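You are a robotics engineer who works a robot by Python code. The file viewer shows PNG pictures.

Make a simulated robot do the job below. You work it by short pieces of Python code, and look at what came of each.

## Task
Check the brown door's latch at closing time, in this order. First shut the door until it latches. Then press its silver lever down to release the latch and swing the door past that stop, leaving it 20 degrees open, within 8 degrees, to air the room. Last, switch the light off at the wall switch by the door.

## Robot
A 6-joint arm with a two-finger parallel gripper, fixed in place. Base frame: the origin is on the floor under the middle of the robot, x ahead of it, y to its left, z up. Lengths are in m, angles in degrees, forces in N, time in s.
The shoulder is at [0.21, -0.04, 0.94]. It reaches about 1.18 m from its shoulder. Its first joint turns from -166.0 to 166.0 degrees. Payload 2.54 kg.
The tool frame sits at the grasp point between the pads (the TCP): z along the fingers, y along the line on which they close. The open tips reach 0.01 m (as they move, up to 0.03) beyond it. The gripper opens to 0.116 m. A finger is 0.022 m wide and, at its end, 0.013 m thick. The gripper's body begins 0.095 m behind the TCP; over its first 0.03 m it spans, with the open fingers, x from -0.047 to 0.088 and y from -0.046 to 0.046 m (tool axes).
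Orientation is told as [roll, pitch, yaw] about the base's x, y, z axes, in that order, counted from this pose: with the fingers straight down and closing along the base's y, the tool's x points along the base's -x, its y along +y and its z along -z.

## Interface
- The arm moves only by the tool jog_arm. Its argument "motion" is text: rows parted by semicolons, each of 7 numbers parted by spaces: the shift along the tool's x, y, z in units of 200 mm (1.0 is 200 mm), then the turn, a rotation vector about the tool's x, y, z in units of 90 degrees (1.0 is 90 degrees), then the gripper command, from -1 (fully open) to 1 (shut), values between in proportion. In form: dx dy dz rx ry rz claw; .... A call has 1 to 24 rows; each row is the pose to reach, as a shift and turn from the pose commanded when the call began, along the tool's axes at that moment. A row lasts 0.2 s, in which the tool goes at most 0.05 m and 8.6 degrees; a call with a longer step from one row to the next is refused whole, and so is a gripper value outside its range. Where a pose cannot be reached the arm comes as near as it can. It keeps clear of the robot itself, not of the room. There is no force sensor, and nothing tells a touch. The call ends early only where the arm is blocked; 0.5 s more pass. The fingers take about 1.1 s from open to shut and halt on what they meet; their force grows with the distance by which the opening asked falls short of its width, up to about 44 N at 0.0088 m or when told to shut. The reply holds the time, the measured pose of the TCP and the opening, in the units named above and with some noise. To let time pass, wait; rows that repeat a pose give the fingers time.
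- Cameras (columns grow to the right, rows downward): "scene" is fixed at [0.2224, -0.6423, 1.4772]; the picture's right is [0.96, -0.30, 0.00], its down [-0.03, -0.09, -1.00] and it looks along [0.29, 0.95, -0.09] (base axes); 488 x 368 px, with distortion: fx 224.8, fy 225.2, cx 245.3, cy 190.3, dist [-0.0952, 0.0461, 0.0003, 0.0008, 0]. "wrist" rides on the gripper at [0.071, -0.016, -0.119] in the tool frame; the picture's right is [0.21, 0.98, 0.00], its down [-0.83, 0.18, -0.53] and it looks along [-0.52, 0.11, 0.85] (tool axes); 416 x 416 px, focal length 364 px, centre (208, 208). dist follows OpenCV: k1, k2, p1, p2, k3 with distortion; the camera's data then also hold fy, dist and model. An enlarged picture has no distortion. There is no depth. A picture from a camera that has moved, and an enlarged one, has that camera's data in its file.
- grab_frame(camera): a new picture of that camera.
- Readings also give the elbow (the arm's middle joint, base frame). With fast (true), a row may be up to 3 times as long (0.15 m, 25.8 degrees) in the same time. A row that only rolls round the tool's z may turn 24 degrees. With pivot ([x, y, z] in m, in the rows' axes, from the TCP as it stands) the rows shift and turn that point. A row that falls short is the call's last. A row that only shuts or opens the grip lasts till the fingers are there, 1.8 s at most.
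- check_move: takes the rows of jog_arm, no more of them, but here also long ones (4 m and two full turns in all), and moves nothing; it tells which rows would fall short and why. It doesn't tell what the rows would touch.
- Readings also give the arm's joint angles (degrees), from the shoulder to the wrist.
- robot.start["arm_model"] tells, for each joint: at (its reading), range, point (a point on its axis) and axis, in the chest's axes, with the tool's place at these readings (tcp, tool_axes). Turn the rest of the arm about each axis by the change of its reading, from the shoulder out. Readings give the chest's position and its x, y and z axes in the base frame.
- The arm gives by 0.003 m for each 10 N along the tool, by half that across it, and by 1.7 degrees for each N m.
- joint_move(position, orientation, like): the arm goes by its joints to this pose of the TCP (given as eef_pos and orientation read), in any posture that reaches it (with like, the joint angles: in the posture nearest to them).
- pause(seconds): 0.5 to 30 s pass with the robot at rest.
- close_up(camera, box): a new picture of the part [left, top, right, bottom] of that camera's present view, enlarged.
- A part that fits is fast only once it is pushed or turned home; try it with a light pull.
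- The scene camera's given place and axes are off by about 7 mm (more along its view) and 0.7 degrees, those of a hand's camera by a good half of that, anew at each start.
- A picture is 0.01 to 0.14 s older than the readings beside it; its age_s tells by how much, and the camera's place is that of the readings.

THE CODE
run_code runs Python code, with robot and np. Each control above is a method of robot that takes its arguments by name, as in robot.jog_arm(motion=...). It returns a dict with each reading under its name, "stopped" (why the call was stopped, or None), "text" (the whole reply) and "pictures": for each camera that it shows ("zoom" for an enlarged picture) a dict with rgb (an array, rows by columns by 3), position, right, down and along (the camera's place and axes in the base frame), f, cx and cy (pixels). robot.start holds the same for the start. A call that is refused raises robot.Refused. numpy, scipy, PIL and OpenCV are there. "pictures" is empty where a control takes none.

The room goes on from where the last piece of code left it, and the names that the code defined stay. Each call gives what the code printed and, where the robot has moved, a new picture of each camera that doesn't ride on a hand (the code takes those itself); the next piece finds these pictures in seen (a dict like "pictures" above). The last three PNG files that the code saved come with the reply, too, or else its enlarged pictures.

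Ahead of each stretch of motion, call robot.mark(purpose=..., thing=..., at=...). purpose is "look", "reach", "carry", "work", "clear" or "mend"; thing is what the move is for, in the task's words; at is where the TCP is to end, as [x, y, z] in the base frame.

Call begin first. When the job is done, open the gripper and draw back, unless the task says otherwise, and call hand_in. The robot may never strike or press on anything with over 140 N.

Request:
begin()

```text
The code runs in /workdir/runs/start0.
time_s: 0.0
eef_pos: [0.5247, 0.0762, 1.3472]
orientation: [0.1, 0.0, 0.0]
opening: 0.1161
joint angles: [-20.3, -12.3, 0.0, 56.5, 0.0, 90.0, 20.3]
elbow: [0.1197, -0.0727, 1.3741]
chest position: [0.2102, 0.0004, 0.9389]
chest axes: [[1.0, 0.0, -0.0006], [0.0, 1.0, 0.0001], [0.0006, -0.0001, 1.0]]
at 0 s; pictures: scene
```

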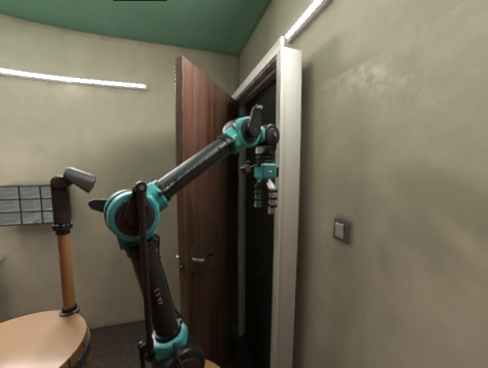

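```python
import pprint
from PIL import Image
s=robot.start
for k,v in s.items():
    if k!='pictures': print(k, v)
for c,p in s['pictures'].items():
    print(c,{k:v for k,v in p.items() if k!='rgb'})
r=robot.grab_frame(camera='wrist')
print(r['text'])
p=r['pictures']['wrist']; print({k:v for k,v in p.items() if k!='rgb'})
Image.fromarray(p['rgb']).resize((832,832),Image.LANCZOS).save('w.png')
r=robot.grab_frame(camera='scene')
Image.fromarray(r['pictures']['scene']['rgb']).resize((488*3,368*3),Image.LANCZOS).save('s.png')
r=robot.close_up(camera='scene',box=[160,220,240,300])
p=r['pictures']['zoom']; print({k:v for k,v in p.items() if k!='rgb'}, p['rgb'].shape)
Image.fromarray(p['rgb']).save('z.png')
```

```text
stopped None
text time_s: 0.0
eef_pos: [0.5247, 0.0762, 1.3472]
orientation: [0.1, 0.0, 0.0]
opening: 0.1161
joint angles: [-20.3, -12.3, 0.0, 56.5, 0.0, 90.0, 20.3]
elbow: [0.1197, -0.0727, 1.3741]
chest position: [0.2102, 0.0004, 0.9389]
chest axes: [[1.0, 0.0, -0.0006], [0.0, 1.0, 0.0001], [0.0006, -0.0001, 1.0]]
time_s 0.0
eef_pos [0.5247, 0.0762, 1.3472]
orientation [0.1, 0.0, 0.0]
opening 0.1161
joint angles [-20.3, -12.3, 0.0, 56.5, 0.0, 90.0, 20.3]
elbow [0.1197, -0.0727, 1.3741]
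chest position [0.2102, 0.0004, 0.9389]
chest axes [[1.0, 0.0, -0.0006], [0.0, 1.0, 0.0001], [0.0006, -0.0001, 1.0]]
arm_model {'at': [-20.31, -12.32, 0.0, 56.54, 0.0, 89.99, 20.31], 'range': [[-164.0, 164.0], [-52.0, 84.0], [0.0, 0.0], [28.0, 167.0], [-164.0, 164.0], [-115.0, 115.0], [-172.0, 172.0]], 'point': [[-0.0004, -0.0399, -0.1592], [-0.0005, -0.0399, 0.0008], [-0.0273, -0.0498, 0.1313], [-0.0898, -0.0729, 0.4357], [0.2189, 0.0415, 0.6536], [0.3127, 0.0762, 0.6536], [0.3128, 0.0762, 0.5886]], 'axis': [[0.0006, -0.0001, -1.0], [0.0, 0.0, 0.0], [0.0, 0.0, 0.0], [0.0, 0.0, 0.0], [0.9378, 0.3471, 0.0005], [-0.3471, 0.9378, -0.0003], [0.0007, 0.0, -1.0]], 'slides': [False, False, False, False, False, False, False], 'tcp': [0.3129, 0.0762, 0.4086], 'tool_axes': [[-1.0, 0.0, -0.0007], [0.0, 1.0, 0.0], [0.0007, 0.0, -1.0]]}
scene {'position': array([ 0.2224, -0.6423,  1.4772]), 'right': array([ 0.9553, -0.2956,  0.    ]), 'down': array([-0.0267, -0.0862, -0.9959]), 'along': array([ 0.2944,  0.9514, -0.0902]), 'f': 224.8, 'cx': 245.3, 'cy': 190.3, 'fy': 225.2, 'dist': array([-0.0952,  0.0461,  0.0003,  0.0008,  0.    ]), 'model': 'radial', 'age_s': 0.109}
wrist {'position': array([0.4538, 0.0597, 1.465 ]), 'right': array([-0.2149,  0.9766,  0.0014]), 'down': array([0.8259, 0.181 , 0.5341]), 'along': array([ 0.5213,  0.1159, -0.8455]), 'f': 363.8, 'cx': 208.0, 'cy': 208.0, 'age_s': 0.12}
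taken
{'position': array([0.4538, 0.0597, 1.465 ]), 'right': array([-0.2149,  0.9766,  0.0014]), 'down': array([0.8259, 0.181 , 0.5341]), 'along': array([ 0.5213,  0.1159, -0.8455]), 'f': 363.8, 'cx': 208.0, 'cy': 208.0, 'age_s': 0.12}
{'position': array([ 0.2224, -0.6423,  1.4772]), 'right': array([ 0.9553, -0.2956,  0.    ]), 'down': array([-0.0267, -0.0862, -0.9959]), 'along': array([ 0.2944,  0.9514, -0.0902]), 'f': 1005.4, 'cx': 453.1, 'cy': -133.1, 'age_s': 0.109} (372, 488, 3)
at 0 s; pictures: w.png, s.png, z.png
```

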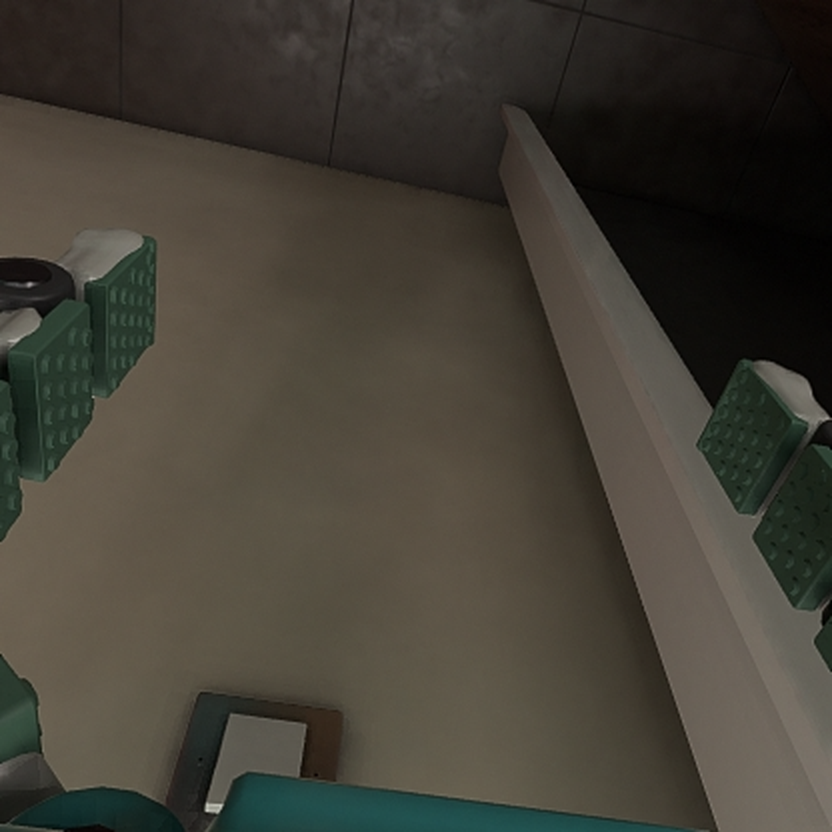

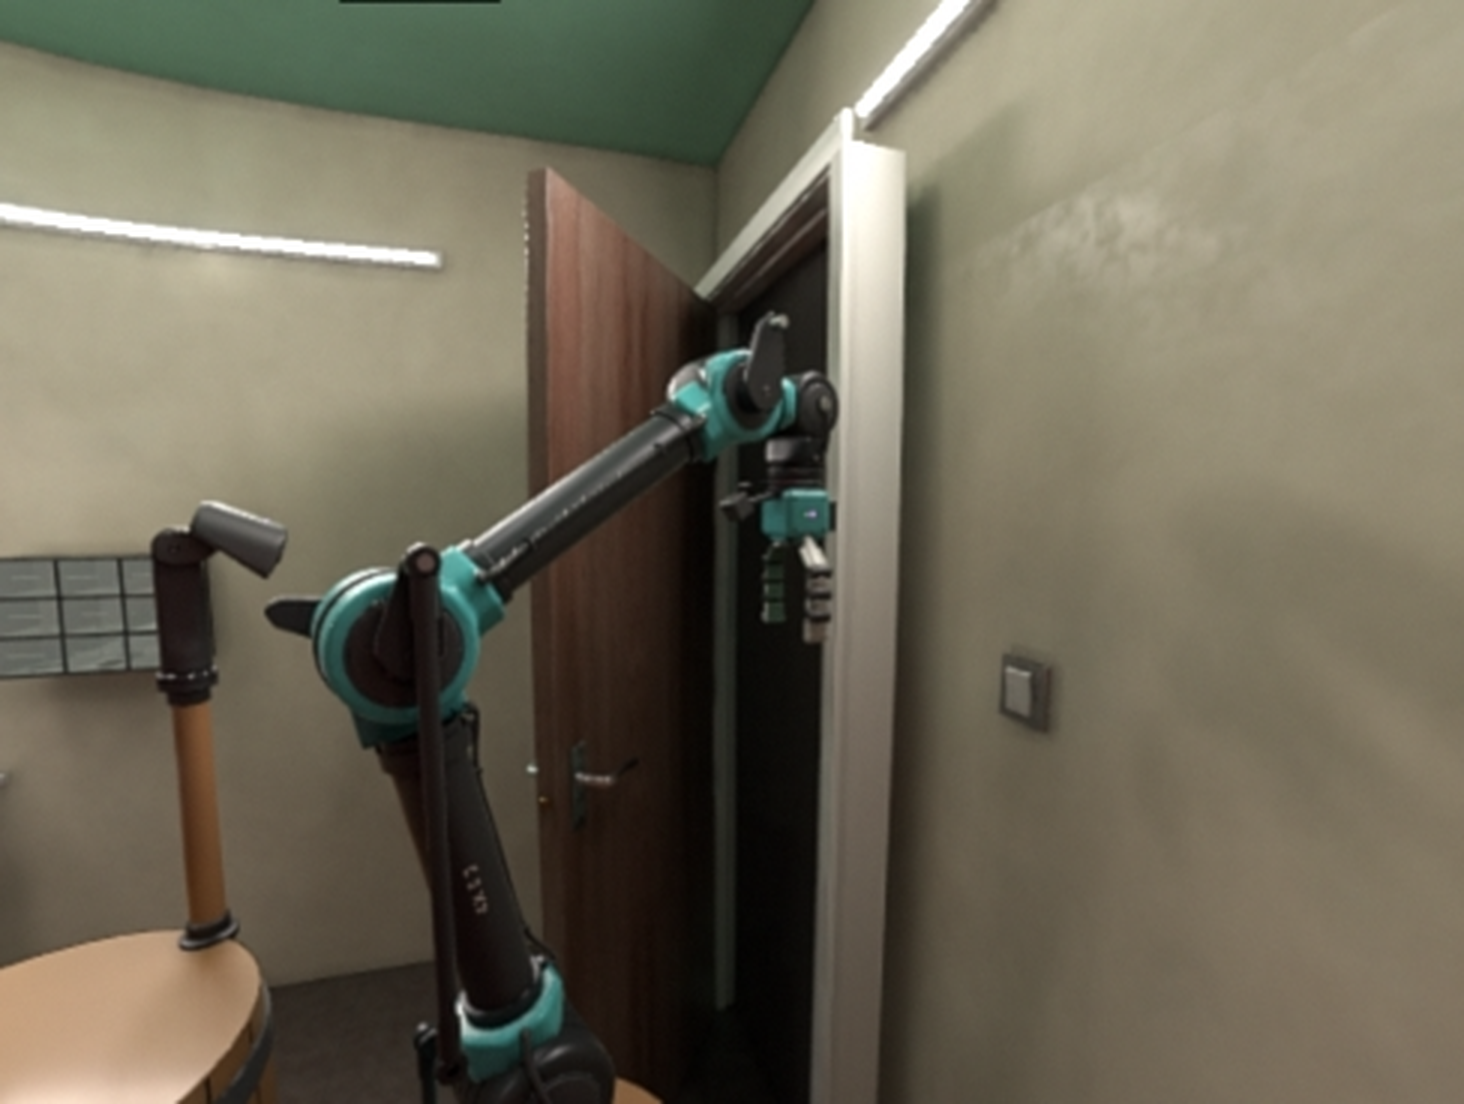

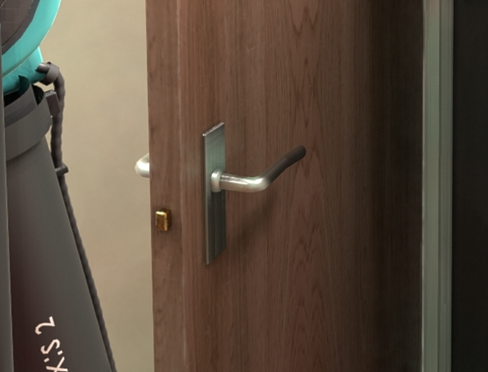

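```python
import cv2
def zoom(cam,box,name=None,scale=2):
    r=robot.close_up(camera=cam,box=box); p=r['pictures']['zoom']
    if name:
        h,w=p['rgb'].shape[:2]
        Image.fromarray(p['rgb']).resize((w*scale,h*scale),Image.LANCZOS).save(name)
    return p
def ray(p,u,v,scale=1):
    u=(u+0.5)/scale-0.5; v=(v+0.5)/scale-0.5
    fy=p.get('fy',p['f'])
    if 'dist' in p:
        K=np.array([[p['f'],0,p['cx']],[0,fy,p['cy']],[0,0,1]])
        x,y=cv2.undistortPoints(np.array([[[u,v]]],float),K,np.array(p['dist']))[0,0]
    else:
        x=(u-p['cx'])/p['f']; y=(v-p['cy'])/fy
    d=x*np.array(p['right'])+y*np.array(p['down'])+np.array(p['along'])
    return np.array(p['position']),d/np.linalg.norm(d)
def proj(p,P,scale=1):
    P=np.array(P,float)-p['position']
    c=np.array([P@p['right'],P@p['down'],P@p['along']])
    x,y=c[0]/c[2],c[1]/c[2]
    if 'dist' in p:
        k1,k2,p1,p2,k3=p['dist']; r2=x*x+y*y
        f=1+k1*r2+k2*r2*r2+k3*r2**3
        x,y=x*f+2*p1*x*y+p2*(r2+2*x*x), y*f+p1*(r2+2*y*y)+2*p2*x*y
    u=p['f']*x+p['cx']; v=p.get('fy',p['f'])*y+p['cy']
    return np.array([(u+0.5)*scale-0.5,(v+0.5)*scale-0.5])
def hit(o,d,ax,val):
    return o+d*(val-o[ax])/d[ax]
def tri(*rays):
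    A=np.zeros((3,3));b=np.zeros(3)
    for o,d in rays:
        M=np.eye(3)-np.outer(d,d);A+=M;b+=M@o
    P=np.linalg.solve(A,b)
    return P,[float(np.linalg.norm(np.cross(P-o,d))) for o,d in rays]
W0=robot.grab_frame(camera='wrist')['pictures']['wrist']
S0=robot.grab_frame(camera='scene')['pictures']['scene']
Za=zoom('scene',[165,25,315,135],'a.png')
Zb=zoom('scene',[310,205,370,255],'b.png')
Zc=zoom('scene',[170,240,320,368],'c.png')
```

```text
at 0 s; pictures: a.png, b.png, c.png
```

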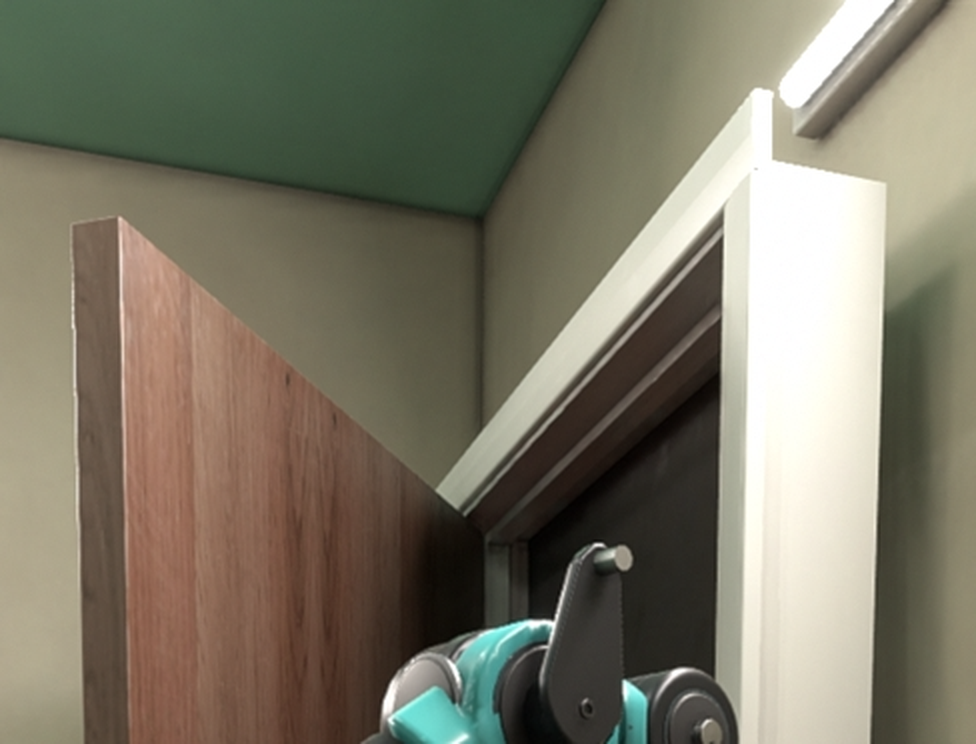

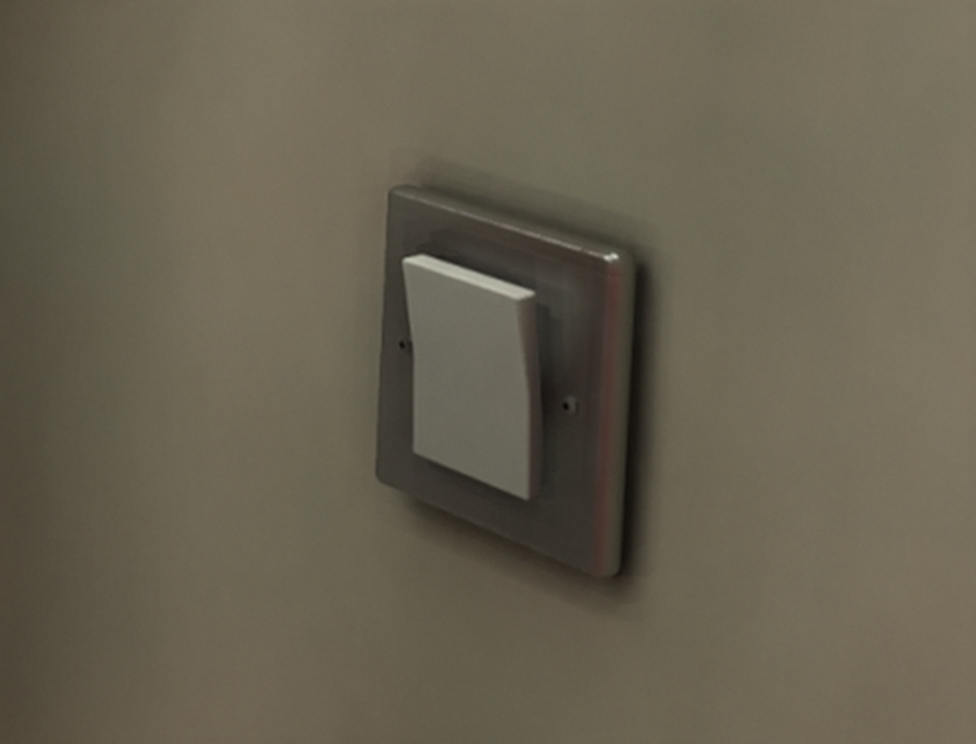

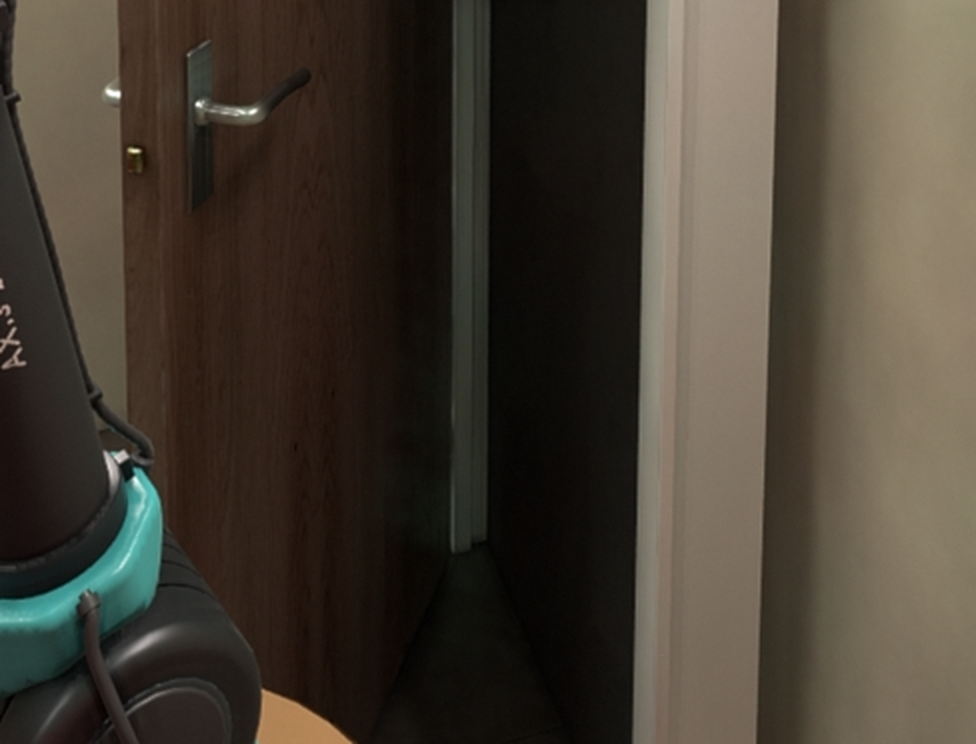

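```python
np.set_printoptions(precision=4,suppress=True)
for uv in [(0,95),(330,165),(505,207),(503,105),(520,108),(500,172),(580,187),(800,230),(790,65),(760,10)]:
    print(uv,hit(*ray(W0,*uv,2),2,0))
print('switch')
print(tri(ray(W0,345,710,2),ray(Zb,376,482,2)))
print(tri(ray(W0,198,692,2),ray(Zb,606,577,2)))
print(tri(ray(W0,307,723,2),ray(Zb,414,454,2)))
print(tri(ray(W0,230,713,2),ray(Zb,528,499,2)))
print('hinge jamb base')
for uv in [(452,553),(468,550),(487,542),(445,570),(365,740)]:
    print(uv,hit(*ray(Zc,*uv,2),2,0))
Zw=zoom('wrist',[216,0,416,150],'a.png')
img=Zw['rgb'].astype(float); 
Image.fromarray(np.clip((img/255)**0.5*400,0,255).astype('uint8')).resize((832,832)).save('b.png')
```

```text
(0, 95) [ 0.832  -0.6484 -0.    ]
(330, 165) [ 0.8255 -0.0295  0.    ]
(505, 207) [0.8312 0.3274 0.    ]
(503, 105) [0.6477 0.2705 0.    ]
(520, 108) [0.6459 0.3031 0.    ]
(500, 172) [0.767  0.2986 0.    ]
(580, 187) [0.7609 0.4619 0.    ]
(800, 230) [0.7468 0.9316 0.    ]
(790, 65) [0.4697 0.7635 0.    ]
(760, 10) [0.4005 0.6695 0.    ]
switch
(array([0.8266, 0.0987, 1.1995]), [0.002315713312396108, 0.002315713312396255])
(array([0.8289, 0.014 , 1.1994]), [0.0025004159959866293, 0.002500415995986337])
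(array([0.8218, 0.0777, 1.2142]), [0.0020976312024877882, 0.00209763120248792])
(array([0.8222, 0.0349, 1.2142]), [0.0023233560192492506, 0.0023233560192492606])
hinge jamb base
(452, 553) [0.7014 1.1153 0.    ]
(468, 550) [0.7274 1.1139 0.    ]
(487, 542) [0.7612 1.1212 0.    ]
(445, 570) [0.6817 1.0849 0.    ]
(365, 740) [0.5053 0.8354 0.    ]
at 0 s; pictures: a.png, b.png
```

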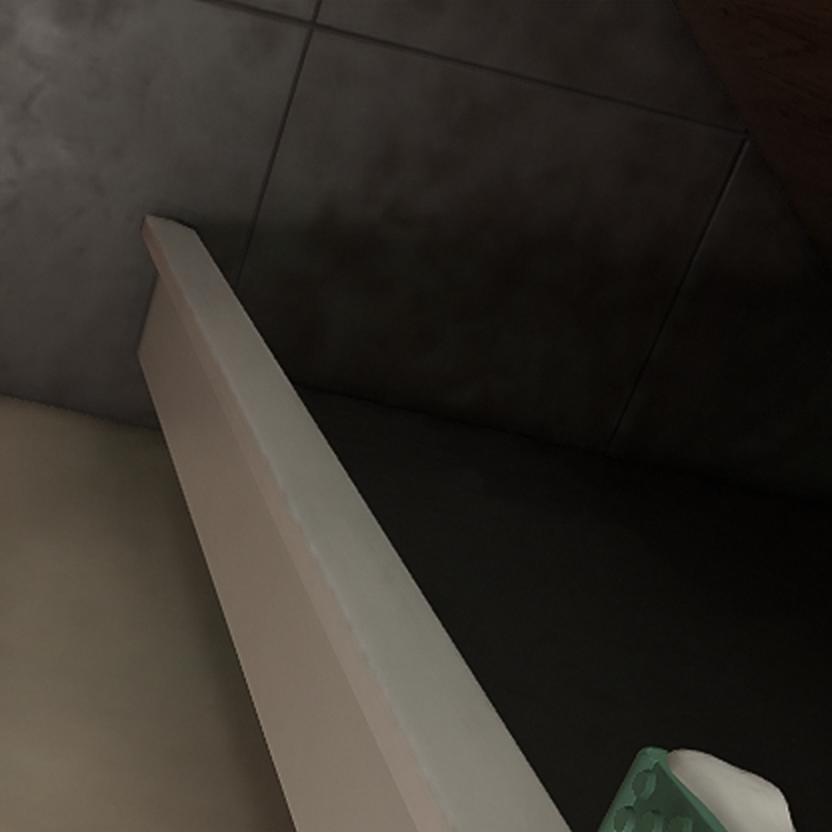

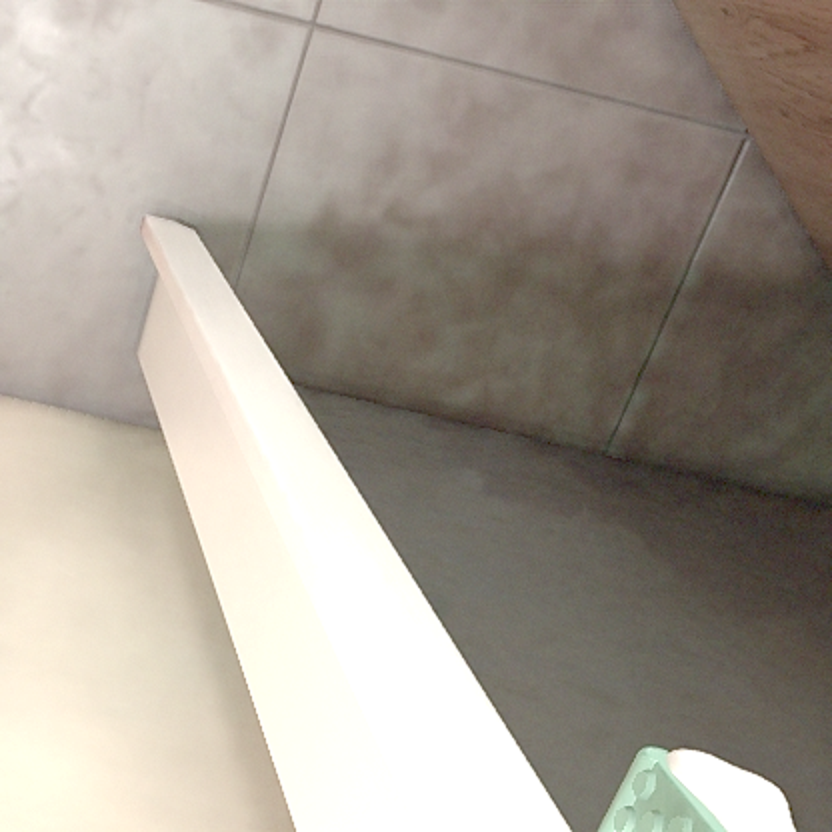

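```python
for n,uv in [('cas out',(146,215)),('cas in',(195,229)),('jamb back',(138,352)),('back',(297,383)),('back',(610,455)),('back',(825,500)),('tile',(313,25)),('tile',(747,133)),('tile',(238,285)),('wall',(0,397)),('wall',(160,428))]:
    print(n,hit(*ray(Zw,*uv,2),2,0))
for uv in [(675,3),(748,131),(828,268)]:
    print('door bottom',hit(*ray(Zw,*uv,2),2,0.01))
# frame top lines
def pl(p,a,b,sc=2):
    o,d1=ray(p,*a,sc);o,d2=ray(p,*b,sc);n=np.cross(d1,d2);n/=np.linalg.norm(n)
    h=np.cross(n,[0,0,1]);h/=np.linalg.norm(h);return h,np.degrees(np.arctan2(h[0],h[1]))
print('casing top dir',pl(Za,(754,90),(437,486)))
print('casing bottom dir',pl(Za,(722,210),(455,507)))
print('ceiling dir',pl(Za,(605,2),(483,215)))
print('door top dir',pl(Za,(120,216),(483,533)))
for uv in [(754,90),(772,92),(755,170),(722,210),(884,183)]:
    print(uv,hit(*ray(Za,*uv,2),0,0.647),hit(*ray(Za,*uv,2),1,0.27))
for z in (2.0,2.03,2.04,2.05):
  print(z,[hit(*ray(Za,*uv,2),2,z) for uv in [(73,224),(120,216),(483,533)]])
Zh=zoom('scene',[168,238,218,282],'a.png')
Zt=zoom('scene',[220,80,270,120],'b.png')
Zd=zoom('scene',[215,310,265,368],'c.png')
```

```text
cas out [0.6457 0.2687 0.    ]
cas in [0.6475 0.3153 0.    ]
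jamb back [0.7631 0.2946 0.    ]
back [0.7583 0.4505 0.    ]
back [0.7586 0.7724 0.    ]
back [0.7546 1.001  0.    ]
tile [0.471  0.3656 0.    ]
tile [0.468  0.7653 0.    ]
tile [0.6853 0.3682 0.    ]
wall [0.8319 0.177  0.    ]
wall [0.8276 0.335  0.    ]
door bottom [0.3905 0.654  0.01  ]
door bottom [0.4663 0.7606 0.01  ]
door bottom [0.5543 0.8864 0.01  ]
casing top dir (array([-0.0192,  0.9998,  0.    ]), np.float64(-1.0973737596157107))
casing bottom dir (array([-0.0252,  0.9997,  0.    ]), np.float64(-1.4437697020290525))
ceiling dir (array([-0.0205,  0.9998,  0.    ]), np.float64(-1.1763608447146867))
door top dir (array([ 0.5697,  0.8218, -0.    ]), np.float64(34.73144441032244))
(754, 90) [0.647  0.2278 2.0345] [0.6676 0.27   2.0615]
(772, 92) [0.647  0.2022 2.0191] [0.6811 0.27   2.0626]
(755, 170) [0.647  0.2247 1.9839] [0.6692 0.27   2.0104]
(722, 210) [0.647  0.2743 1.9833] [0.645  0.27   1.9809]
(884, 183) [0.647  0.0665 1.8969] [0.7689 0.27   2.0174]
2.0 [array([0.2246, 0.4594, 2.    ]), array([0.2566, 0.4381, 2.    ]), array([0.7019, 1.0804, 2.    ])]
2.03 [array([0.2247, 0.5226, 2.03  ]), array([0.2585, 0.5001, 2.03  ]), array([0.7294, 1.1793, 2.03  ])]
2.04 [array([0.2248, 0.5437, 2.04  ]), array([0.2592, 0.5208, 2.04  ]), array([0.7385, 1.2122, 2.04  ])]
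2.05 [array([0.2248, 0.5647, 2.05  ]), array([0.2598, 0.5414, 2.05  ]), array([0.7477, 1.2452, 2.05  ])]
at 0 s; pictures: a.png, b.png, c.png
```

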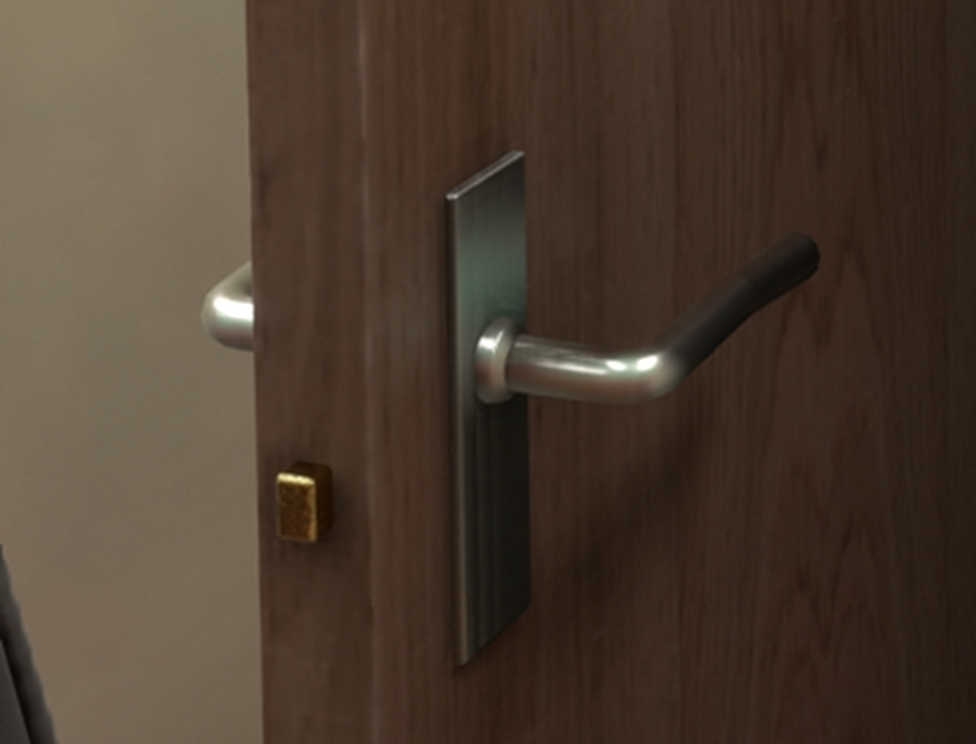

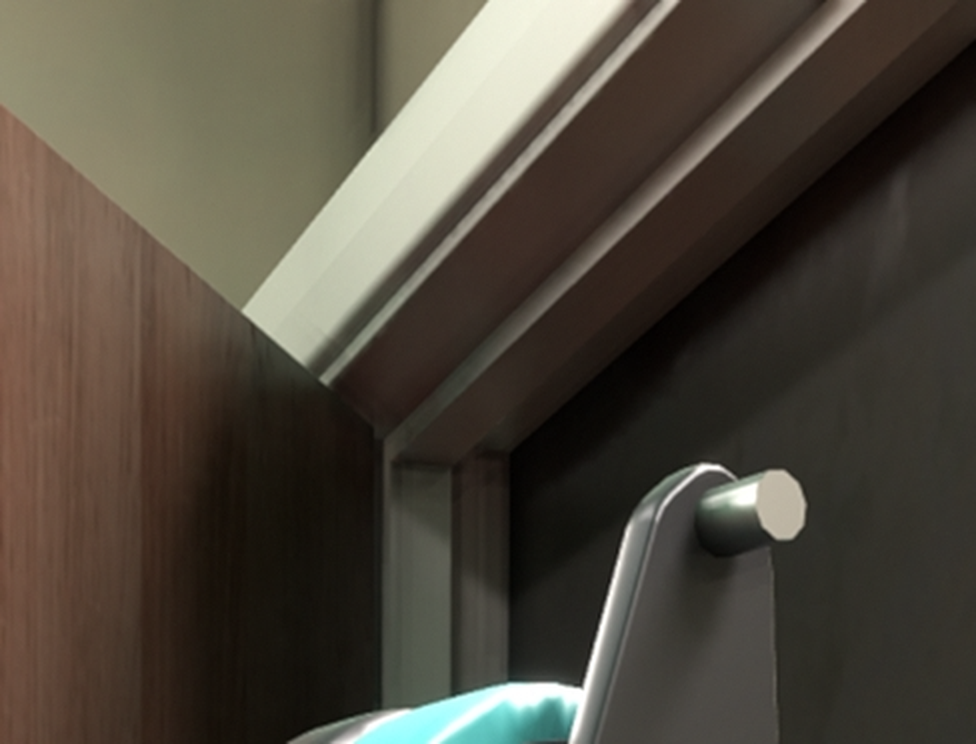

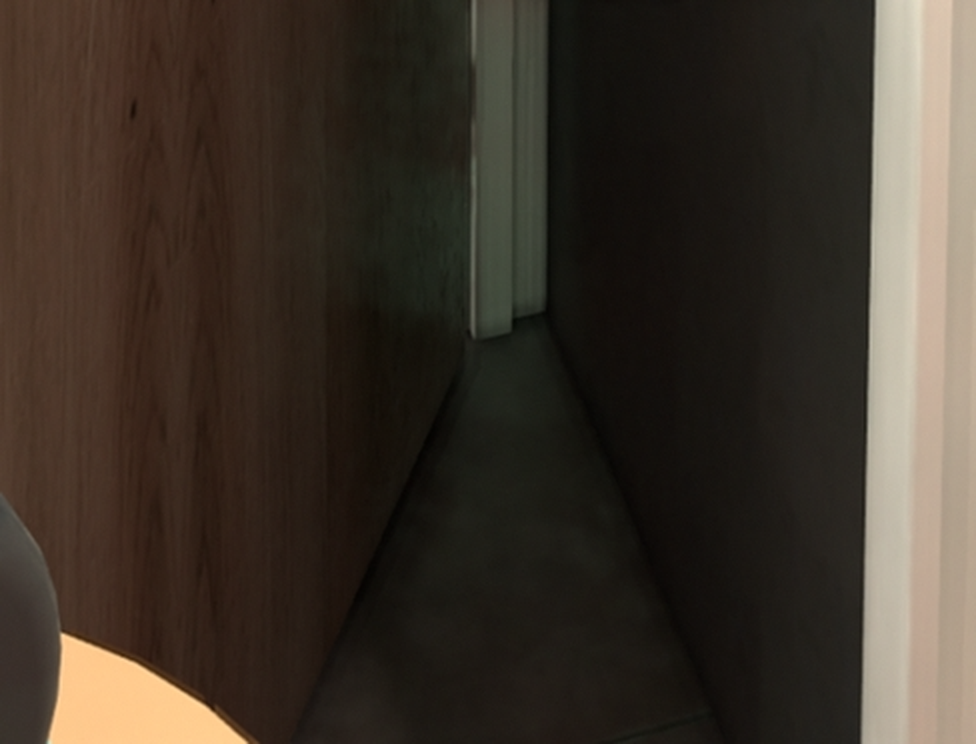

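```python
from scipy.spatial.transform import Rotation as Rot
def hitpl(o,d,P0,n): return o+d*((P0-o)@n)/(d@n)
def un(th):
    t=np.radians(th); return np.array([np.sin(t),np.cos(t),0]),np.array([np.cos(t),-np.sin(t),0])
u,n=un(35.2); B=np.array([0.3905,0.654,0])
for nm,uv,off in [('edge back',(368,360),0),('edge front',(253,360),-0.04),('plate tl',(452,198),0.004),('plate tr',(524,152),0.004),('plate bl',(466,664),0.004),('plate br',(530,607),0.004),('rose',(493,360),0.005),('bend',(655,374),0.055),('tip',(802,255),0.055),('front bend',(228,320),-0.095),('bolt',(297,508),-0.02)]:
    P=hitpl(*ray(Zh,*uv,2),B+off*n,n); print(nm,P,round((P-B)@u,4))
print('hinge edge',hitpl(*ray(Zt,380,436,2),B,n),hitpl(*ray(Zd,468,335,2),B,n))
print('top',hitpl(*ray(Za,120,216,2),B,n))
# verticals in the scene for camera tilt
def nrm(p1,a,p2,b):
    d1=ray(p1,*a,2)[1];d2=ray(p2,*b,2)[1];n_=np.cross(d1,d2);return n_/np.linalg.norm(n_)
print(nrm(Za,(73,226),Zh,(263,740)), nrm(Za,(884,185),Zc,(757,740)), nrm(Zt,(384,600),Zd,(471,300)))
# kinematic model
SH=np.array([0.21,-0.04,0.9397])
def ik(P,R):
    W=np.array(P)-0.245*R[:,2]; v=W-SH; az=np.arctan2(v[1],v[0]); r=np.hypot(v[0],v[1])-0.1; h=v[2]
    D=np.hypot(r,h); a=np.arccos(np.clip((0.445**2+D*D-0.395**2)/(2*0.445*D),-1,1))
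    q2=np.arctan2(r,h)-a; q4=np.arctan2(r-0.445*np.sin(q2),h-0.445*np.cos(q2))
    Rl=Rot.from_euler('z',-az).as_matrix()@R
    # tool at q5=q6=q7=0: z=+x, y=+y, x=-z
    R0=np.array([[0,0,1],[0,1,0],[-1,0,0]],float)
    e=Rot.from_matrix(Rl@R0.T).as_euler('XYX',degrees=True)
    return np.array([-np.degrees(az),np.degrees(q2),np.degrees(q4),e[0],e[1],e[2]])
RB=np.diag([-1.,1,-1])
def R_of(o): return Rot.from_euler('xyz',o,degrees=True).as_matrix()@RB
def o_of(R): return Rot.from_matrix(R@RB.T).as_euler('xyz',degrees=True)
print(ik(s['eef_pos'],R_of(s['orientation'])))
```

```text
edge back [0.2526 0.4584 1.0382] -0.2393
edge front [0.2194 0.4809 1.0334] -0.2401
plate tl [0.2798 0.4901 1.0744] -0.1977
plate tr [0.3044 0.525  1.0748] -0.1551
plate bl [0.2809 0.4917 0.9227] -0.1958
plate br [0.3031 0.5232 0.9235] -0.1573
rose [0.2921 0.5058 1.0147] -0.1778
bend [0.3409 0.4882 1.0111] -0.1641
tip [0.4002 0.5724 1.0124] -0.0611
front bend [0.2118 0.5654 1.0144] -0.1754
bolt [0.2309 0.4625 0.9931] -0.2485
hinge edge [0.7111 1.1084 2.0067] [0.6886 1.0765 0.0348]
top [0.2574 0.4654 2.0132]
[-1.     -0.0004  0.0049] [-0.8594  0.5112  0.0061] [-0.9634  0.2681  0.0067]
[-20.1976 -12.2384  56.57     0.0939  89.9655  20.1976]
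at 0 s; pictures: none, as the robot has not moved
```

```python
K=np.array([0,0,1.])
cmdP=np.array([0.5240,0.0763,1.3475]); cmdR=RB.copy()
def rows(poses,P0=None,R0=None):
    P0=cmdP if P0 is None else P0; R0=cmdR if R0 is None else R0
    out=[]
    for P,R,g in poses:
        d=R0.T@(np.array(P)-P0)/0.2; rv=Rot.from_matrix(R0.T@R).as_rotvec(degrees=True)/90
        out.append(' '.join('%.5f'%x for x in [*d,*rv,g]))
    return '; '.join(out)
M=dict(H=np.array([0.668,1.112,0]),rs=0.72,off=0.058,z=1.012,g=0.07)
def gpose(th,phi,psi,side,press=0,back=0,M=M):
    u,n=un(th)
    S=M['H']-M['rs']*u-M['off']*n+M['z']*K
    y=np.cos(np.radians(phi))*K+np.sin(np.radians(phi))*n
    z0=np.cos(np.radians(phi))*n-np.sin(np.radians(phi))*K
    z=np.cos(np.radians(psi))*z0+np.sin(np.radians(psi))*u
    y=y*side; R=np.column_stack([np.cross(y,z),y,z])
    Q=Rot.from_rotvec(-n*np.radians(press)).as_matrix()
    R=Q@R
    return S+Q@(M['g']*u)-back*R[:,2],R
for phi,psi in [(0,35),(20,30),(30,25),(40,20),(45,25),(50,10)]:
  for side in (1,-1):
    print(phi,psi,side)
    ps=[gpose(35,phi,psi,side,back=0.1),gpose(35,phi,psi,side),gpose(18,phi,psi,side),gpose(0,phi,psi,side),gpose(0,phi,psi,side,40),gpose(20,phi,psi,side,back=0.08)]
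    for P,R in ps: print('   ',P,ik(P,R).round(0))
phi,psi=30,25
for side in (1,-1):
    ps=[gpose(35,phi,psi,side,back=0.1),gpose(35,phi,psi,side),gpose(18,phi,psi,side),gpose(0,phi,psi,side),gpose(0,phi,psi,side,40),gpose(20,phi,psi,side,back=0.08)]
    print(robot.check_move(motion=rows([(P,R,-1) for P,R in ps]))['text'])
```

```text
0 35 1
    [0.1477 0.6128 1.012 ] [-115.   44.  128.  -90.  115. -180.]
    [0.2477 0.6128 1.012 ] [-108.   41.  132.  -90.  108. -180.]
    [0.412  0.5117 1.012 ] [-94.  23. 149. -90.  77. 180.]
    [0.61  0.462 1.012] [-61.  17. 153. -90.  26. 180.]
    [0.61   0.4456 0.967 ] [-62.  12. 144. -55.  40. 117.]
    [0.3139 0.5003 1.012 ] [-106.   24.  148.  -90.   91. -180.]
0 35 -1
    [0.1477 0.6128 1.012 ] [-115.   44.  128.  -90.  115.    0.]
    [0.2477 0.6128 1.012 ] [-108.   41.  132.  -90.  108.    0.]
    [0.412  0.5117 1.012 ] [-94.  23. 149. -90.  77.   0.]
    [0.61  0.462 1.012] [-61.  17. 153. -90.  26.   0.]
    [0.61   0.4456 0.967 ] [-62.  12. 144. -55.  40. -63.]
    [0.3139 0.5003 1.012 ] [-106.   24.  148.  -90.   91.    0.]
20 30 1
    [0.1523 0.6185 1.0416] [-113.   39.  116.  -71.  116. -161.]
    [0.2477 0.6128 1.012 ] [-106.   36.  123.  -72.  109. -164.]
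    [0.412  0.5117 1.012 ] [ -93.   16.  136.  -72.   80. -173.]
    [0.61  0.462 1.012] [-62.   9. 138. -59.  35. 164.]
    [0.61   0.4456 0.967 ] [-65.  13. 134. -50.  59. 126.]
    [0.3163 0.5057 1.0357] [-104.   15.  131.  -73.   92. -169.]
20 30 -1
    [0.1523 0.6185 1.0416] [-113.   39.  116.  -71.  116.   19.]
    [0.2477 0.6128 1.012 ] [-106.   36.  123.  -72.  109.   16.]
    [0.412  0.5117 1.012 ] [-93.  16. 136. -72.  80.   7.]
    [0.61  0.462 1.012] [-62.   9. 138. -59.  35. -16.]
    [0.61   0.4456 0.967 ] [-65.  13. 134. -50.  59. -54.]
    [0.3163 0.5057 1.0357] [-104.   15.  131.  -73.   92.   11.]
30 25 1
    [0.1591 0.6232 1.0573] [-111.   37.  109.  -60.  115. -153.]
    [0.2477 0.6128 1.012 ] [-105.   34.  118.  -61.  109. -156.]
    [0.412  0.5117 1.012 ] [ -91.   14.  129.  -63.   82. -170.]
    [0.61  0.462 1.012] [-62.   7. 131. -48.  42. 160.]
    [0.61   0.4456 0.967 ] [-66.  15. 129. -49.  70. 131.]
    [0.3206 0.5107 1.0483] [-101.   13.  123.  -63.   93. -165.]
30 25 -1
    [0.1591 0.6232 1.0573] [-111.   37.  109.  -60.  115.   27.]
    [0.2477 0.6128 1.012 ] [-105.   34.  118.  -61.  109.   24.]
    [0.412  0.5117 1.012 ] [-91.  14. 129. -63.  82.  10.]
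    [0.61  0.462 1.012] [-62.   7. 131. -48.  42. -20.]
    [0.61   0.4456 0.967 ] [-66.  15. 129. -49.  70. -49.]
    [0.3206 0.5107 1.0483] [-101.   13.  123.  -63.   93.   15.]
40 20 1
    [0.1691 0.6261 1.0724] [-108.   34.  103.  -49.  112. -146.]
    [0.2477 0.6128 1.012 ] [-103.   33.  113.  -51.  108. -150.]
    [0.412  0.5117 1.012 ] [ -89.   12.  123.  -53.   83. -169.]
    [0.61  0.462 1.012] [-62.   6. 124. -38.  50. 157.]
    [0.61   0.4456 0.967 ] [-67.  18. 125. -46.  80. 134.]
    [0.3277 0.515  1.0603] [ -98.   11.  115.  -53.   92. -162.]
40 20 -1
    [0.1691 0.6261 1.0724] [-108.   34.  103.  -49.  112.   34.]
    [0.2477 0.6128 1.012 ] [-103.   33.  113.  -51.  108.   30.]
    [0.412  0.5117 1.012 ] [-89.  12. 123. -53.  83.  11.]
    [0.61  0.462 1.012] [-62.   6. 124. -38.  50. -23.]
    [0.61   0.4456 0.967 ] [-67.  18. 125. -46.  80. -46.]
    [0.3277 0.515  1.0603] [-98.  11. 115. -53.  92.  18.]
45 25 1
    [0.1709 0.615  1.0761] [-109.   29.  104.  -48.  106. -144.]
    [0.2477 0.6128 1.012 ] [-103.   29.  114.  -49.  101. -148.]
    [0.412  0.5117 1.012 ] [ -88.    9.  122.  -49.   76. -169.]
    [0.61  0.462 1.012] [-59.   4. 123. -27.  46. 149.]
    [0.61   0.4456 0.967 ] [-64.  17. 122. -39.  79. 133.]
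    [0.3314 0.5068 1.0633] [ -97.    6.  114.  -50.   85. -161.]
45 25 -1
    [0.1709 0.615  1.0761] [-109.   29.  104.  -48.  106.   36.]
    [0.2477 0.6128 1.012 ] [-103.   29.  114.  -49.  101.   32.]
    [0.412  0.5117 1.012 ] [-88.   9. 122. -49.  76.  11.]
    [0.61  0.462 1.012] [-59.   4. 123. -27.  46. -31.]
    [0.61   0.4456 0.967 ] [-64.  17. 122. -39.  79. -47.]
    [0.3314 0.5068 1.0633] [-97.   6. 114. -50.  85.  19.]
50 10 1
    [0.1859 0.6349 1.0874] [-104.   35.   95.  -36.  111. -142.]
    [0.2477 0.6128 1.012 ] [ -99.   33.  107.  -37.  108. -146.]
    [0.412  0.5117 1.012 ] [ -86.   14.  116.  -41.   89. -169.]
    [0.61  0.462 1.012] [-62.   9. 117. -32.  63. 156.]
    [0.61   0.4456 0.967 ] [-67.  25. 122. -46.  94. 137.]
    [0.3388 0.5253 1.0724] [ -93.   13.  107.  -41.   95. -162.]
50 10 -1
    [0.1859 0.6349 1.0874] [-104.   35.   95.  -36.  111.   38.]
    [0.2477 0.6128 1.012 ] [-99.  33. 107. -37. 108.  34.]
    [0.412  0.5117 1.012 ] [-86.  14. 116. -41.  89.  11.]
    [0.61  0.462 1.012] [-62.   9. 117. -32.  63. -24.]
    [0.61   0.4456 0.967 ] [-67.  25. 122. -46.  94. -43.]
    [0.3388 0.5253 1.0724] [-93.  13. 107. -41.  95.  18.]
would fall short: row 1, 2, 3, 4, 6 (row 1: joint 6 at its end (1 is at the shoulder); short by 0.233 m and 40.0 degrees; another posture of the arm reaches the last pose)
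every row is in reach
at 0 s; pictures: scene
```

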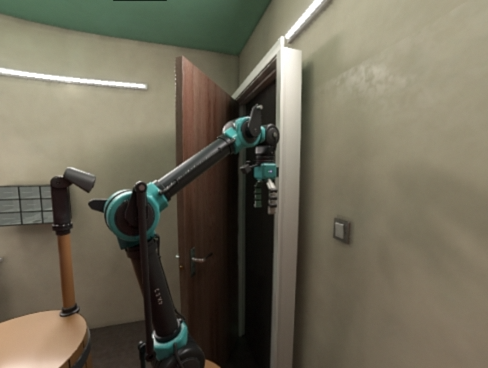

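```python
from scipy.interpolate import CubicSpline, PchipInterpolator
R00=np.array([[0,0,1],[0,1,0],[-1,0,0]],float)
def fk(q):
    az=-np.radians(q[0]); q2,q4=np.radians(q[1:3]); rd=np.array([np.cos(az),np.sin(az),0])
    E=SH+0.445*(np.sin(q2)*rd+np.cos(q2)*K); F=E+0.395*(np.sin(q4)*rd+np.cos(q4)*K); W=F+0.1*rd
    R=Rot.from_euler('z',az).as_matrix()@Rot.from_euler('XYX',q[3:],degrees=True).as_matrix()@R00
    return W+0.245*R[:,2],R,E,F,W
def spheres(P,R,op=0.116):
    q=ik(P,R); _,_,E,F,W=fk(q); out=[]
    for t in np.linspace(0,1,6): out.append(('up',SH+(E-SH)*t,0.11)); out.append(('fore',E+(F-E)*t,0.06))
    out+=[('elbow',E,0.13),('F',F,0.10),('W',W,0.07)]
    for zz in (-0.2,-0.16,-0.125): out.append(('body',P+zz*R[:,2],0.055))
    out.append(('cam',P+R@[0.071,-0.016,-0.119],0.04))
    for sg in (1,-1):
        for zz in (-0.07,-0.04,-0.015,0.005): out.append(('fing',P+R@[0,sg*(op/2+0.007),zz],0.014))
    return out
def dbox(p,lo,hi): return np.linalg.norm(np.maximum(0,np.maximum(np.array(lo)-p,p-np.array(hi))))
def clear(P,R,th,op=0.116,lever=True):
    u,n=un(th); best={}
    for nm,c,r in spheres(P,R,op):
        l=np.array([(c-M['H'])@u,(c-M['H'])@n,c[2]])
        ds={'door':dbox(l,[-0.80,0,0],[0,0.04,2]),'frame':dbox(c,[0.645,0.265,0],[0.83,0.335,2.1]),'wall':0.825-c[0]}
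        if lever: ds['lever']=dbox(l,[-0.73,-0.07,1.0],[-0.60,0.11,1.025])
        for k,d in ds.items():
            if k not in best or d-r<best[k][0]: best[k]=(round(float(d-r),3),nm)
    return best
def wcam(P,R):
    R0_=R_of(s['orientation']); P0_=np.array(s['eef_pos'])
    T=R@R0_.T
    return dict(position=P+T@(W0['position']-P0_),right=T@W0['right'],down=T@W0['down'],along=T@W0['along'],f=W0['f'],cx=208,cy=208)
def ease(N,a=0.25,b=0.25):
    t=np.linspace(0,1,2001); v=np.minimum(1,np.minimum(t/a if a else 1,(1-t)/b if b else 1)); v=np.sin(v*np.pi/2)
    c=np.cumsum(v); c=(c-c[0])/(c[-1]-c[0]); return np.interp(np.arange(1,N+1)/N,t,c)
def retime(fn,N,a=0.2,b=0.25):
    ts=np.linspace(0,1,401); ps=[fn(t) for t in ts]; L=[0]
    for A,B_ in zip(ps,ps[1:]):
        L.append(L[-1]+max(np.linalg.norm(A[0]-B_[0])/0.05,np.degrees(Rot.from_matrix(A[1].T@B_[1]).magnitude())/8.6,1e-6))
    L=np.array(L); return [fn(t) for t in np.interp(ease(N,a,b)*L[-1],L,ts)],L[-1]
def steps(ps):
    pr=(cmdP,cmdR); a=b=0
    for p in ps:
        a=max(a,np.linalg.norm(p[0]-pr[0])); b=max(b,np.degrees(Rot.from_matrix(pr[1].T@p[1]).magnitude())); pr=p
    return round(a,4),round(b,2)
print(hit(*ray(S0,69,312),2,0.9),hit(*ray(S0,69,312),1,0.2))
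_,R1=gpose(35,38,28,-1); P1=np.array([0.095,0.55,1.14])
qa=ik(cmdP,cmdR); qb=ik(P1,R1); print(qa,qb)
qm=np.array([-85,-10,82,-20,92,27.])
ctrl=np.array([qa,[-65,-17,68,-5,90,22],[-117,-12,92,-35,98,30],qb])
def bez(c,t): return (1-t)**3*c[0]+3*(1-t)**2*t*c[1]+3*(1-t)*t*t*c[2]+t**3*c[3]
ps,L=retime(lambda t:fk(bez(ctrl,t))[:2],24); print(L,steps(ps))
for P,R in ps[1::2]: print(P,ik(P,R).round(0),clear(P,R,35))
c=wcam(P1,R1); u,n=un(35)
Sp=M['H']-M['rs']*u+M['z']*K
print([proj(c,X) for X in (Sp,Sp-0.058*n,Sp-0.058*n+0.11*u,Sp-0.06*u)])
print(robot.check_move(motion=rows([(P,R,-1) for P,R in ps]))['text'])
```

```text
[-0.2263  0.3659  0.9   ] [-0.1524  0.2     0.995 ]
[-20.3237 -12.2702  56.5086   0.      90.      20.3237] [-118.3757   24.7074  100.3227  -53.3827  114.3059   37.1504]
13.865068853427964 (np.float64(0.0345), np.float64(5.94))
[0.517  0.0958 1.3409] [-24. -13.  58.  -0.  90.  20.] {'door': (0.319, 'F'), 'frame': (0.141, 'W'), 'wall': (0.239, 'W'), 'lever': (0.401, 'up')}
[0.4958 0.1432 1.3227] [-34. -13.  60.  -2.  90.  21.] {'door': (0.277, 'F'), 'frame': (0.121, 'W'), 'wall': (0.264, 'W'), 'lever': (0.391, 'fing')}
[0.4647 0.196  1.2989] [-47. -14.  64.  -5.  91.  22.] {'door': (0.223, 'F'), 'frame': (0.131, 'W'), 'wall': (0.305, 'W'), 'lever': (0.329, 'fing')}
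[0.4281 0.2449 1.2741] [-59. -13.  69. -10.  92.  23.] {'door': (0.154, 'W'), 'frame': (0.177, 'W'), 'wall': (0.345, 'fing'), 'lever': (0.271, 'fing')}
[0.386  0.2909 1.2497] [-71. -12.  74. -15.  94.  25.] {'door': (0.072, 'W'), 'frame': (0.199, 'fing'), 'wall': (0.379, 'fing'), 'lever': (0.221, 'fing')}
[0.3383 0.3353 1.2272] [-84. -10.  79. -21.  96.  26.] {'door': (-0.003, 'W'), 'frame': (0.241, 'fing'), 'wall': (0.421, 'fing'), 'lever': (0.185, 'fing')}
[0.2868 0.3773 1.2084] [-95.  -6.  84. -27.  98.  28.] {'door': (-0.01, 'body'), 'frame': (0.291, 'fing'), 'wall': (0.471, 'fing'), 'lever': (0.164, 'fing')}
[0.233  0.4178 1.1934] [-104.   -1.   89.  -34.  101.   30.] {'door': (0.003, 'body'), 'frame': (0.351, 'fing'), 'wall': (0.483, 'elbow'), 'lever': (0.147, 'fing')}
[0.179  0.4587 1.18  ] [-112.    6.   93.  -41.  105.   33.] {'door': (-0.011, 'fing'), 'frame': (0.393, 'elbow'), 'wall': (0.502, 'elbow'), 'lever': (0.13, 'fing')}
[0.1311 0.5012 1.1645] [-116.   14.   97.  -47.  110.   35.] {'door': (0.029, 'fing'), 'frame': (0.396, 'elbow'), 'wall': (0.505, 'up'), 'lever': (0.121, 'fing')}
[0.1028 0.5363 1.1478] [-118.   22.  100.  -52.  113.   37.] {'door': (0.074, 'fing'), 'frame': (0.407, 'elbow'), 'wall': (0.505, 'up'), 'lever': (0.125, 'fing')}
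[0.095 0.55  1.14 ] [-118.   25.  100.  -53.  114.   37.] {'door': (0.09, 'fing'), 'frame': (0.412, 'elbow'), 'wall': (0.505, 'up'), 'lever': (0.127, 'fing')}
[array([229.3749,  44.0062]), array([270.4561,  92.8184]), array([234.2259, 173.5079]), array([250.7458, -33.0344])]
every row is in reach
at 0 s; pictures: scene
```

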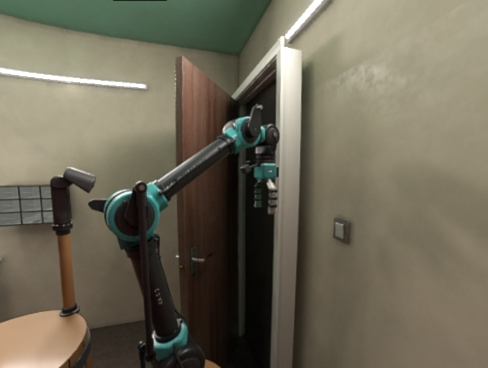

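```python
Zm=zoom('scene',[0,150,240,368],'a.png')
from scipy.optimize import minimize
_,R1=gpose(35,38,28,-1); P1=np.array([0.10,0.565,1.115]); qb=ik(P1,R1); print(qb)
for c1,c2 in [([-60,-26,68,-4,90,22],[-128,-24,96,-32,96,30]),([-62,-30,68,-4,90,22],[-130,-28,98,-32,96,30])]:
    ctrl=np.array([qa,c1,c2,qb])
    ps,L=retime(lambda t:fk(bez(ctrl,t))[:2],24); print(L,steps(ps))
    for P,R in ps[1::2]: print(P,ik(P,R).round(0),clear(P,R,35))
c=wcam(P1,R1)
print([proj(c,X) for X in (Sp,Sp-0.058*n,Sp-0.058*n+0.11*u,Sp-0.06*u)])
print(robot.check_move(motion=rows([(P,R,-1) for P,R in ps]))['text'])
```

```text
[-117.4122   26.7974  102.9811  -53.6369  113.5312   36.5236]
14.776312934185269 (np.float64(0.0368), np.float64(6.33))
[0.5111 0.0936 1.3385] [-24. -14.  58.  -0.  90.  21.] {'door': (0.319, 'F'), 'frame': (0.147, 'W'), 'wall': (0.245, 'W'), 'lever': (0.401, 'up')}
[0.4773 0.1353 1.3129] [-35. -16.  61.  -2.  90.  21.] {'door': (0.278, 'F'), 'frame': (0.141, 'W'), 'wall': (0.282, 'W'), 'lever': (0.383, 'fing')}
[0.4369 0.1792 1.2806] [-48. -19.  66.  -5.  91.  22.] {'door': (0.227, 'W'), 'frame': (0.163, 'W'), 'wall': (0.333, 'W'), 'lever': (0.318, 'fing')}
[0.3961 0.2187 1.2489] [-62. -20.  71. -10.  92.  23.] {'door': (0.155, 'W'), 'frame': (0.211, 'W'), 'wall': (0.375, 'fing'), 'lever': (0.263, 'fing')}
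[0.3534 0.2567 1.2196] [-75. -19.  76. -14.  93.  25.] {'door': (0.088, 'W'), 'frame': (0.234, 'fing'), 'wall': (0.409, 'fing'), 'lever': (0.22, 'fing')}
[0.3059 0.2967 1.1944] [-88. -17.  82. -20.  95.  27.] {'door': (0.044, 'W'), 'frame': (0.271, 'fing'), 'wall': (0.451, 'fing'), 'lever': (0.193, 'fing')}
[0.2516 0.3416 1.1756] [-101.  -12.   88.  -28.   98.   29.] {'door': (0.044, 'body'), 'frame': (0.324, 'fing'), 'wall': (0.468, 'elbow'), 'lever': (0.177, 'fing')}
[0.1969 0.3895 1.1645] [-110.   -5.   93.  -35.  101.   31.] {'door': (0.047, 'fing'), 'frame': (0.382, 'fing'), 'wall': (0.472, 'elbow'), 'lever': (0.162, 'fing')}
[0.1471 0.4428 1.1553] [-116.    4.   98.  -42.  105.   33.] {'door': (0.017, 'fing'), 'frame': (0.397, 'elbow'), 'wall': (0.5, 'elbow'), 'lever': (0.14, 'fing')}
[0.1119 0.5015 1.1408] [-118.   15.  101.  -48.  109.   35.] {'door': (0.046, 'fing'), 'frame': (0.401, 'elbow'), 'wall': (0.505, 'up'), 'lever': (0.123, 'fing')}
[0.1004 0.5481 1.1231] [-118.   24.  103.  -52.  112.   36.] {'door': (0.083, 'fing'), 'frame': (0.409, 'elbow'), 'wall': (0.505, 'up'), 'lever': (0.117, 'fing')}
[0.1   0.565 1.115] [-117.   27.  103.  -54.  114.   37.] {'door': (0.094, 'fing'), 'frame': (0.412, 'elbow'), 'wall': (0.505, 'up'), 'lever': (0.116, 'fing')}
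15.175253032165669 (np.float64(0.0378), np.float64(6.5))
[0.5089 0.0926 1.3383] [-24. -14.  58.  -0.  90.  20.] {'door': (0.319, 'F'), 'frame': (0.149, 'W'), 'wall': (0.247, 'W'), 'lever': (0.401, 'up')}
[0.4699 0.1313 1.311 ] [-35. -17.  61.  -2.  90.  21.] {'door': (0.279, 'F'), 'frame': (0.149, 'W'), 'wall': (0.29, 'W'), 'lever': (0.382, 'fing')}
[0.4256 0.171  1.2755] [-49. -20.  66.  -5.  91.  22.] {'door': (0.228, 'W'), 'frame': (0.176, 'W'), 'wall': (0.344, 'W'), 'lever': (0.318, 'fing')}
[0.3837 0.206  1.2405] [-62. -22.  71.  -9.  92.  23.] {'door': (0.16, 'W'), 'frame': (0.225, 'W'), 'wall': (0.387, 'fing'), 'lever': (0.266, 'fing')}
[0.3419 0.2401 1.2085] [-76. -22.  76. -14.  93.  25.] {'door': (0.101, 'W'), 'frame': (0.248, 'fing'), 'wall': (0.419, 'fing'), 'lever': (0.226, 'fing')}
[0.2968 0.2778 1.1819] [-90. -20.  82. -20.  95.  27.] {'door': (0.066, 'W'), 'frame': (0.28, 'fing'), 'wall': (0.459, 'fing'), 'lever': (0.201, 'fing')}
[0.2436 0.3244 1.1638] [-103.  -15.   89.  -28.   98.   29.] {'door': (0.065, 'body'), 'frame': (0.331, 'fing'), 'wall': (0.46, 'elbow'), 'lever': (0.187, 'fing')}
[0.1898 0.3768 1.156 ] [-112.   -6.   94.  -35.  102.   31.] {'door': (0.058, 'fing'), 'frame': (0.388, 'fing'), 'wall': (0.466, 'elbow'), 'lever': (0.171, 'fing')}
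[0.1421 0.4352 1.1506] [-117.    4.   99.  -42.  106.   33.] {'door': (0.026, 'fing'), 'frame': (0.398, 'elbow'), 'wall': (0.498, 'elbow'), 'lever': (0.145, 'fing')}
[0.1098 0.4983 1.1388] [-119.   15.  101.  -48.  110.   35.] {'door': (0.047, 'fing'), 'frame': (0.401, 'elbow'), 'wall': (0.505, 'up'), 'lever': (0.125, 'fing')}
[0.1    0.5473 1.1226] [-118.   24.  103.  -52.  113.   36.] {'door': (0.083, 'fing'), 'frame': (0.41, 'elbow'), 'wall': (0.505, 'up'), 'lever': (0.117, 'fing')}
[0.1   0.565 1.115] [-117.   27.  103.  -54.  114.   37.] {'door': (0.094, 'fing'), 'frame': (0.412, 'elbow'), 'wall': (0.505, 'up'), 'lever': (0.116, 'fing')}
[array([204.2296,  29.6315]), array([246.9089,  81.4836]), array([214.7912, 170.1744]), array([221.8714, -58.1264])]
every row is in reach
at 0 s; pictures: scene, a.png
```

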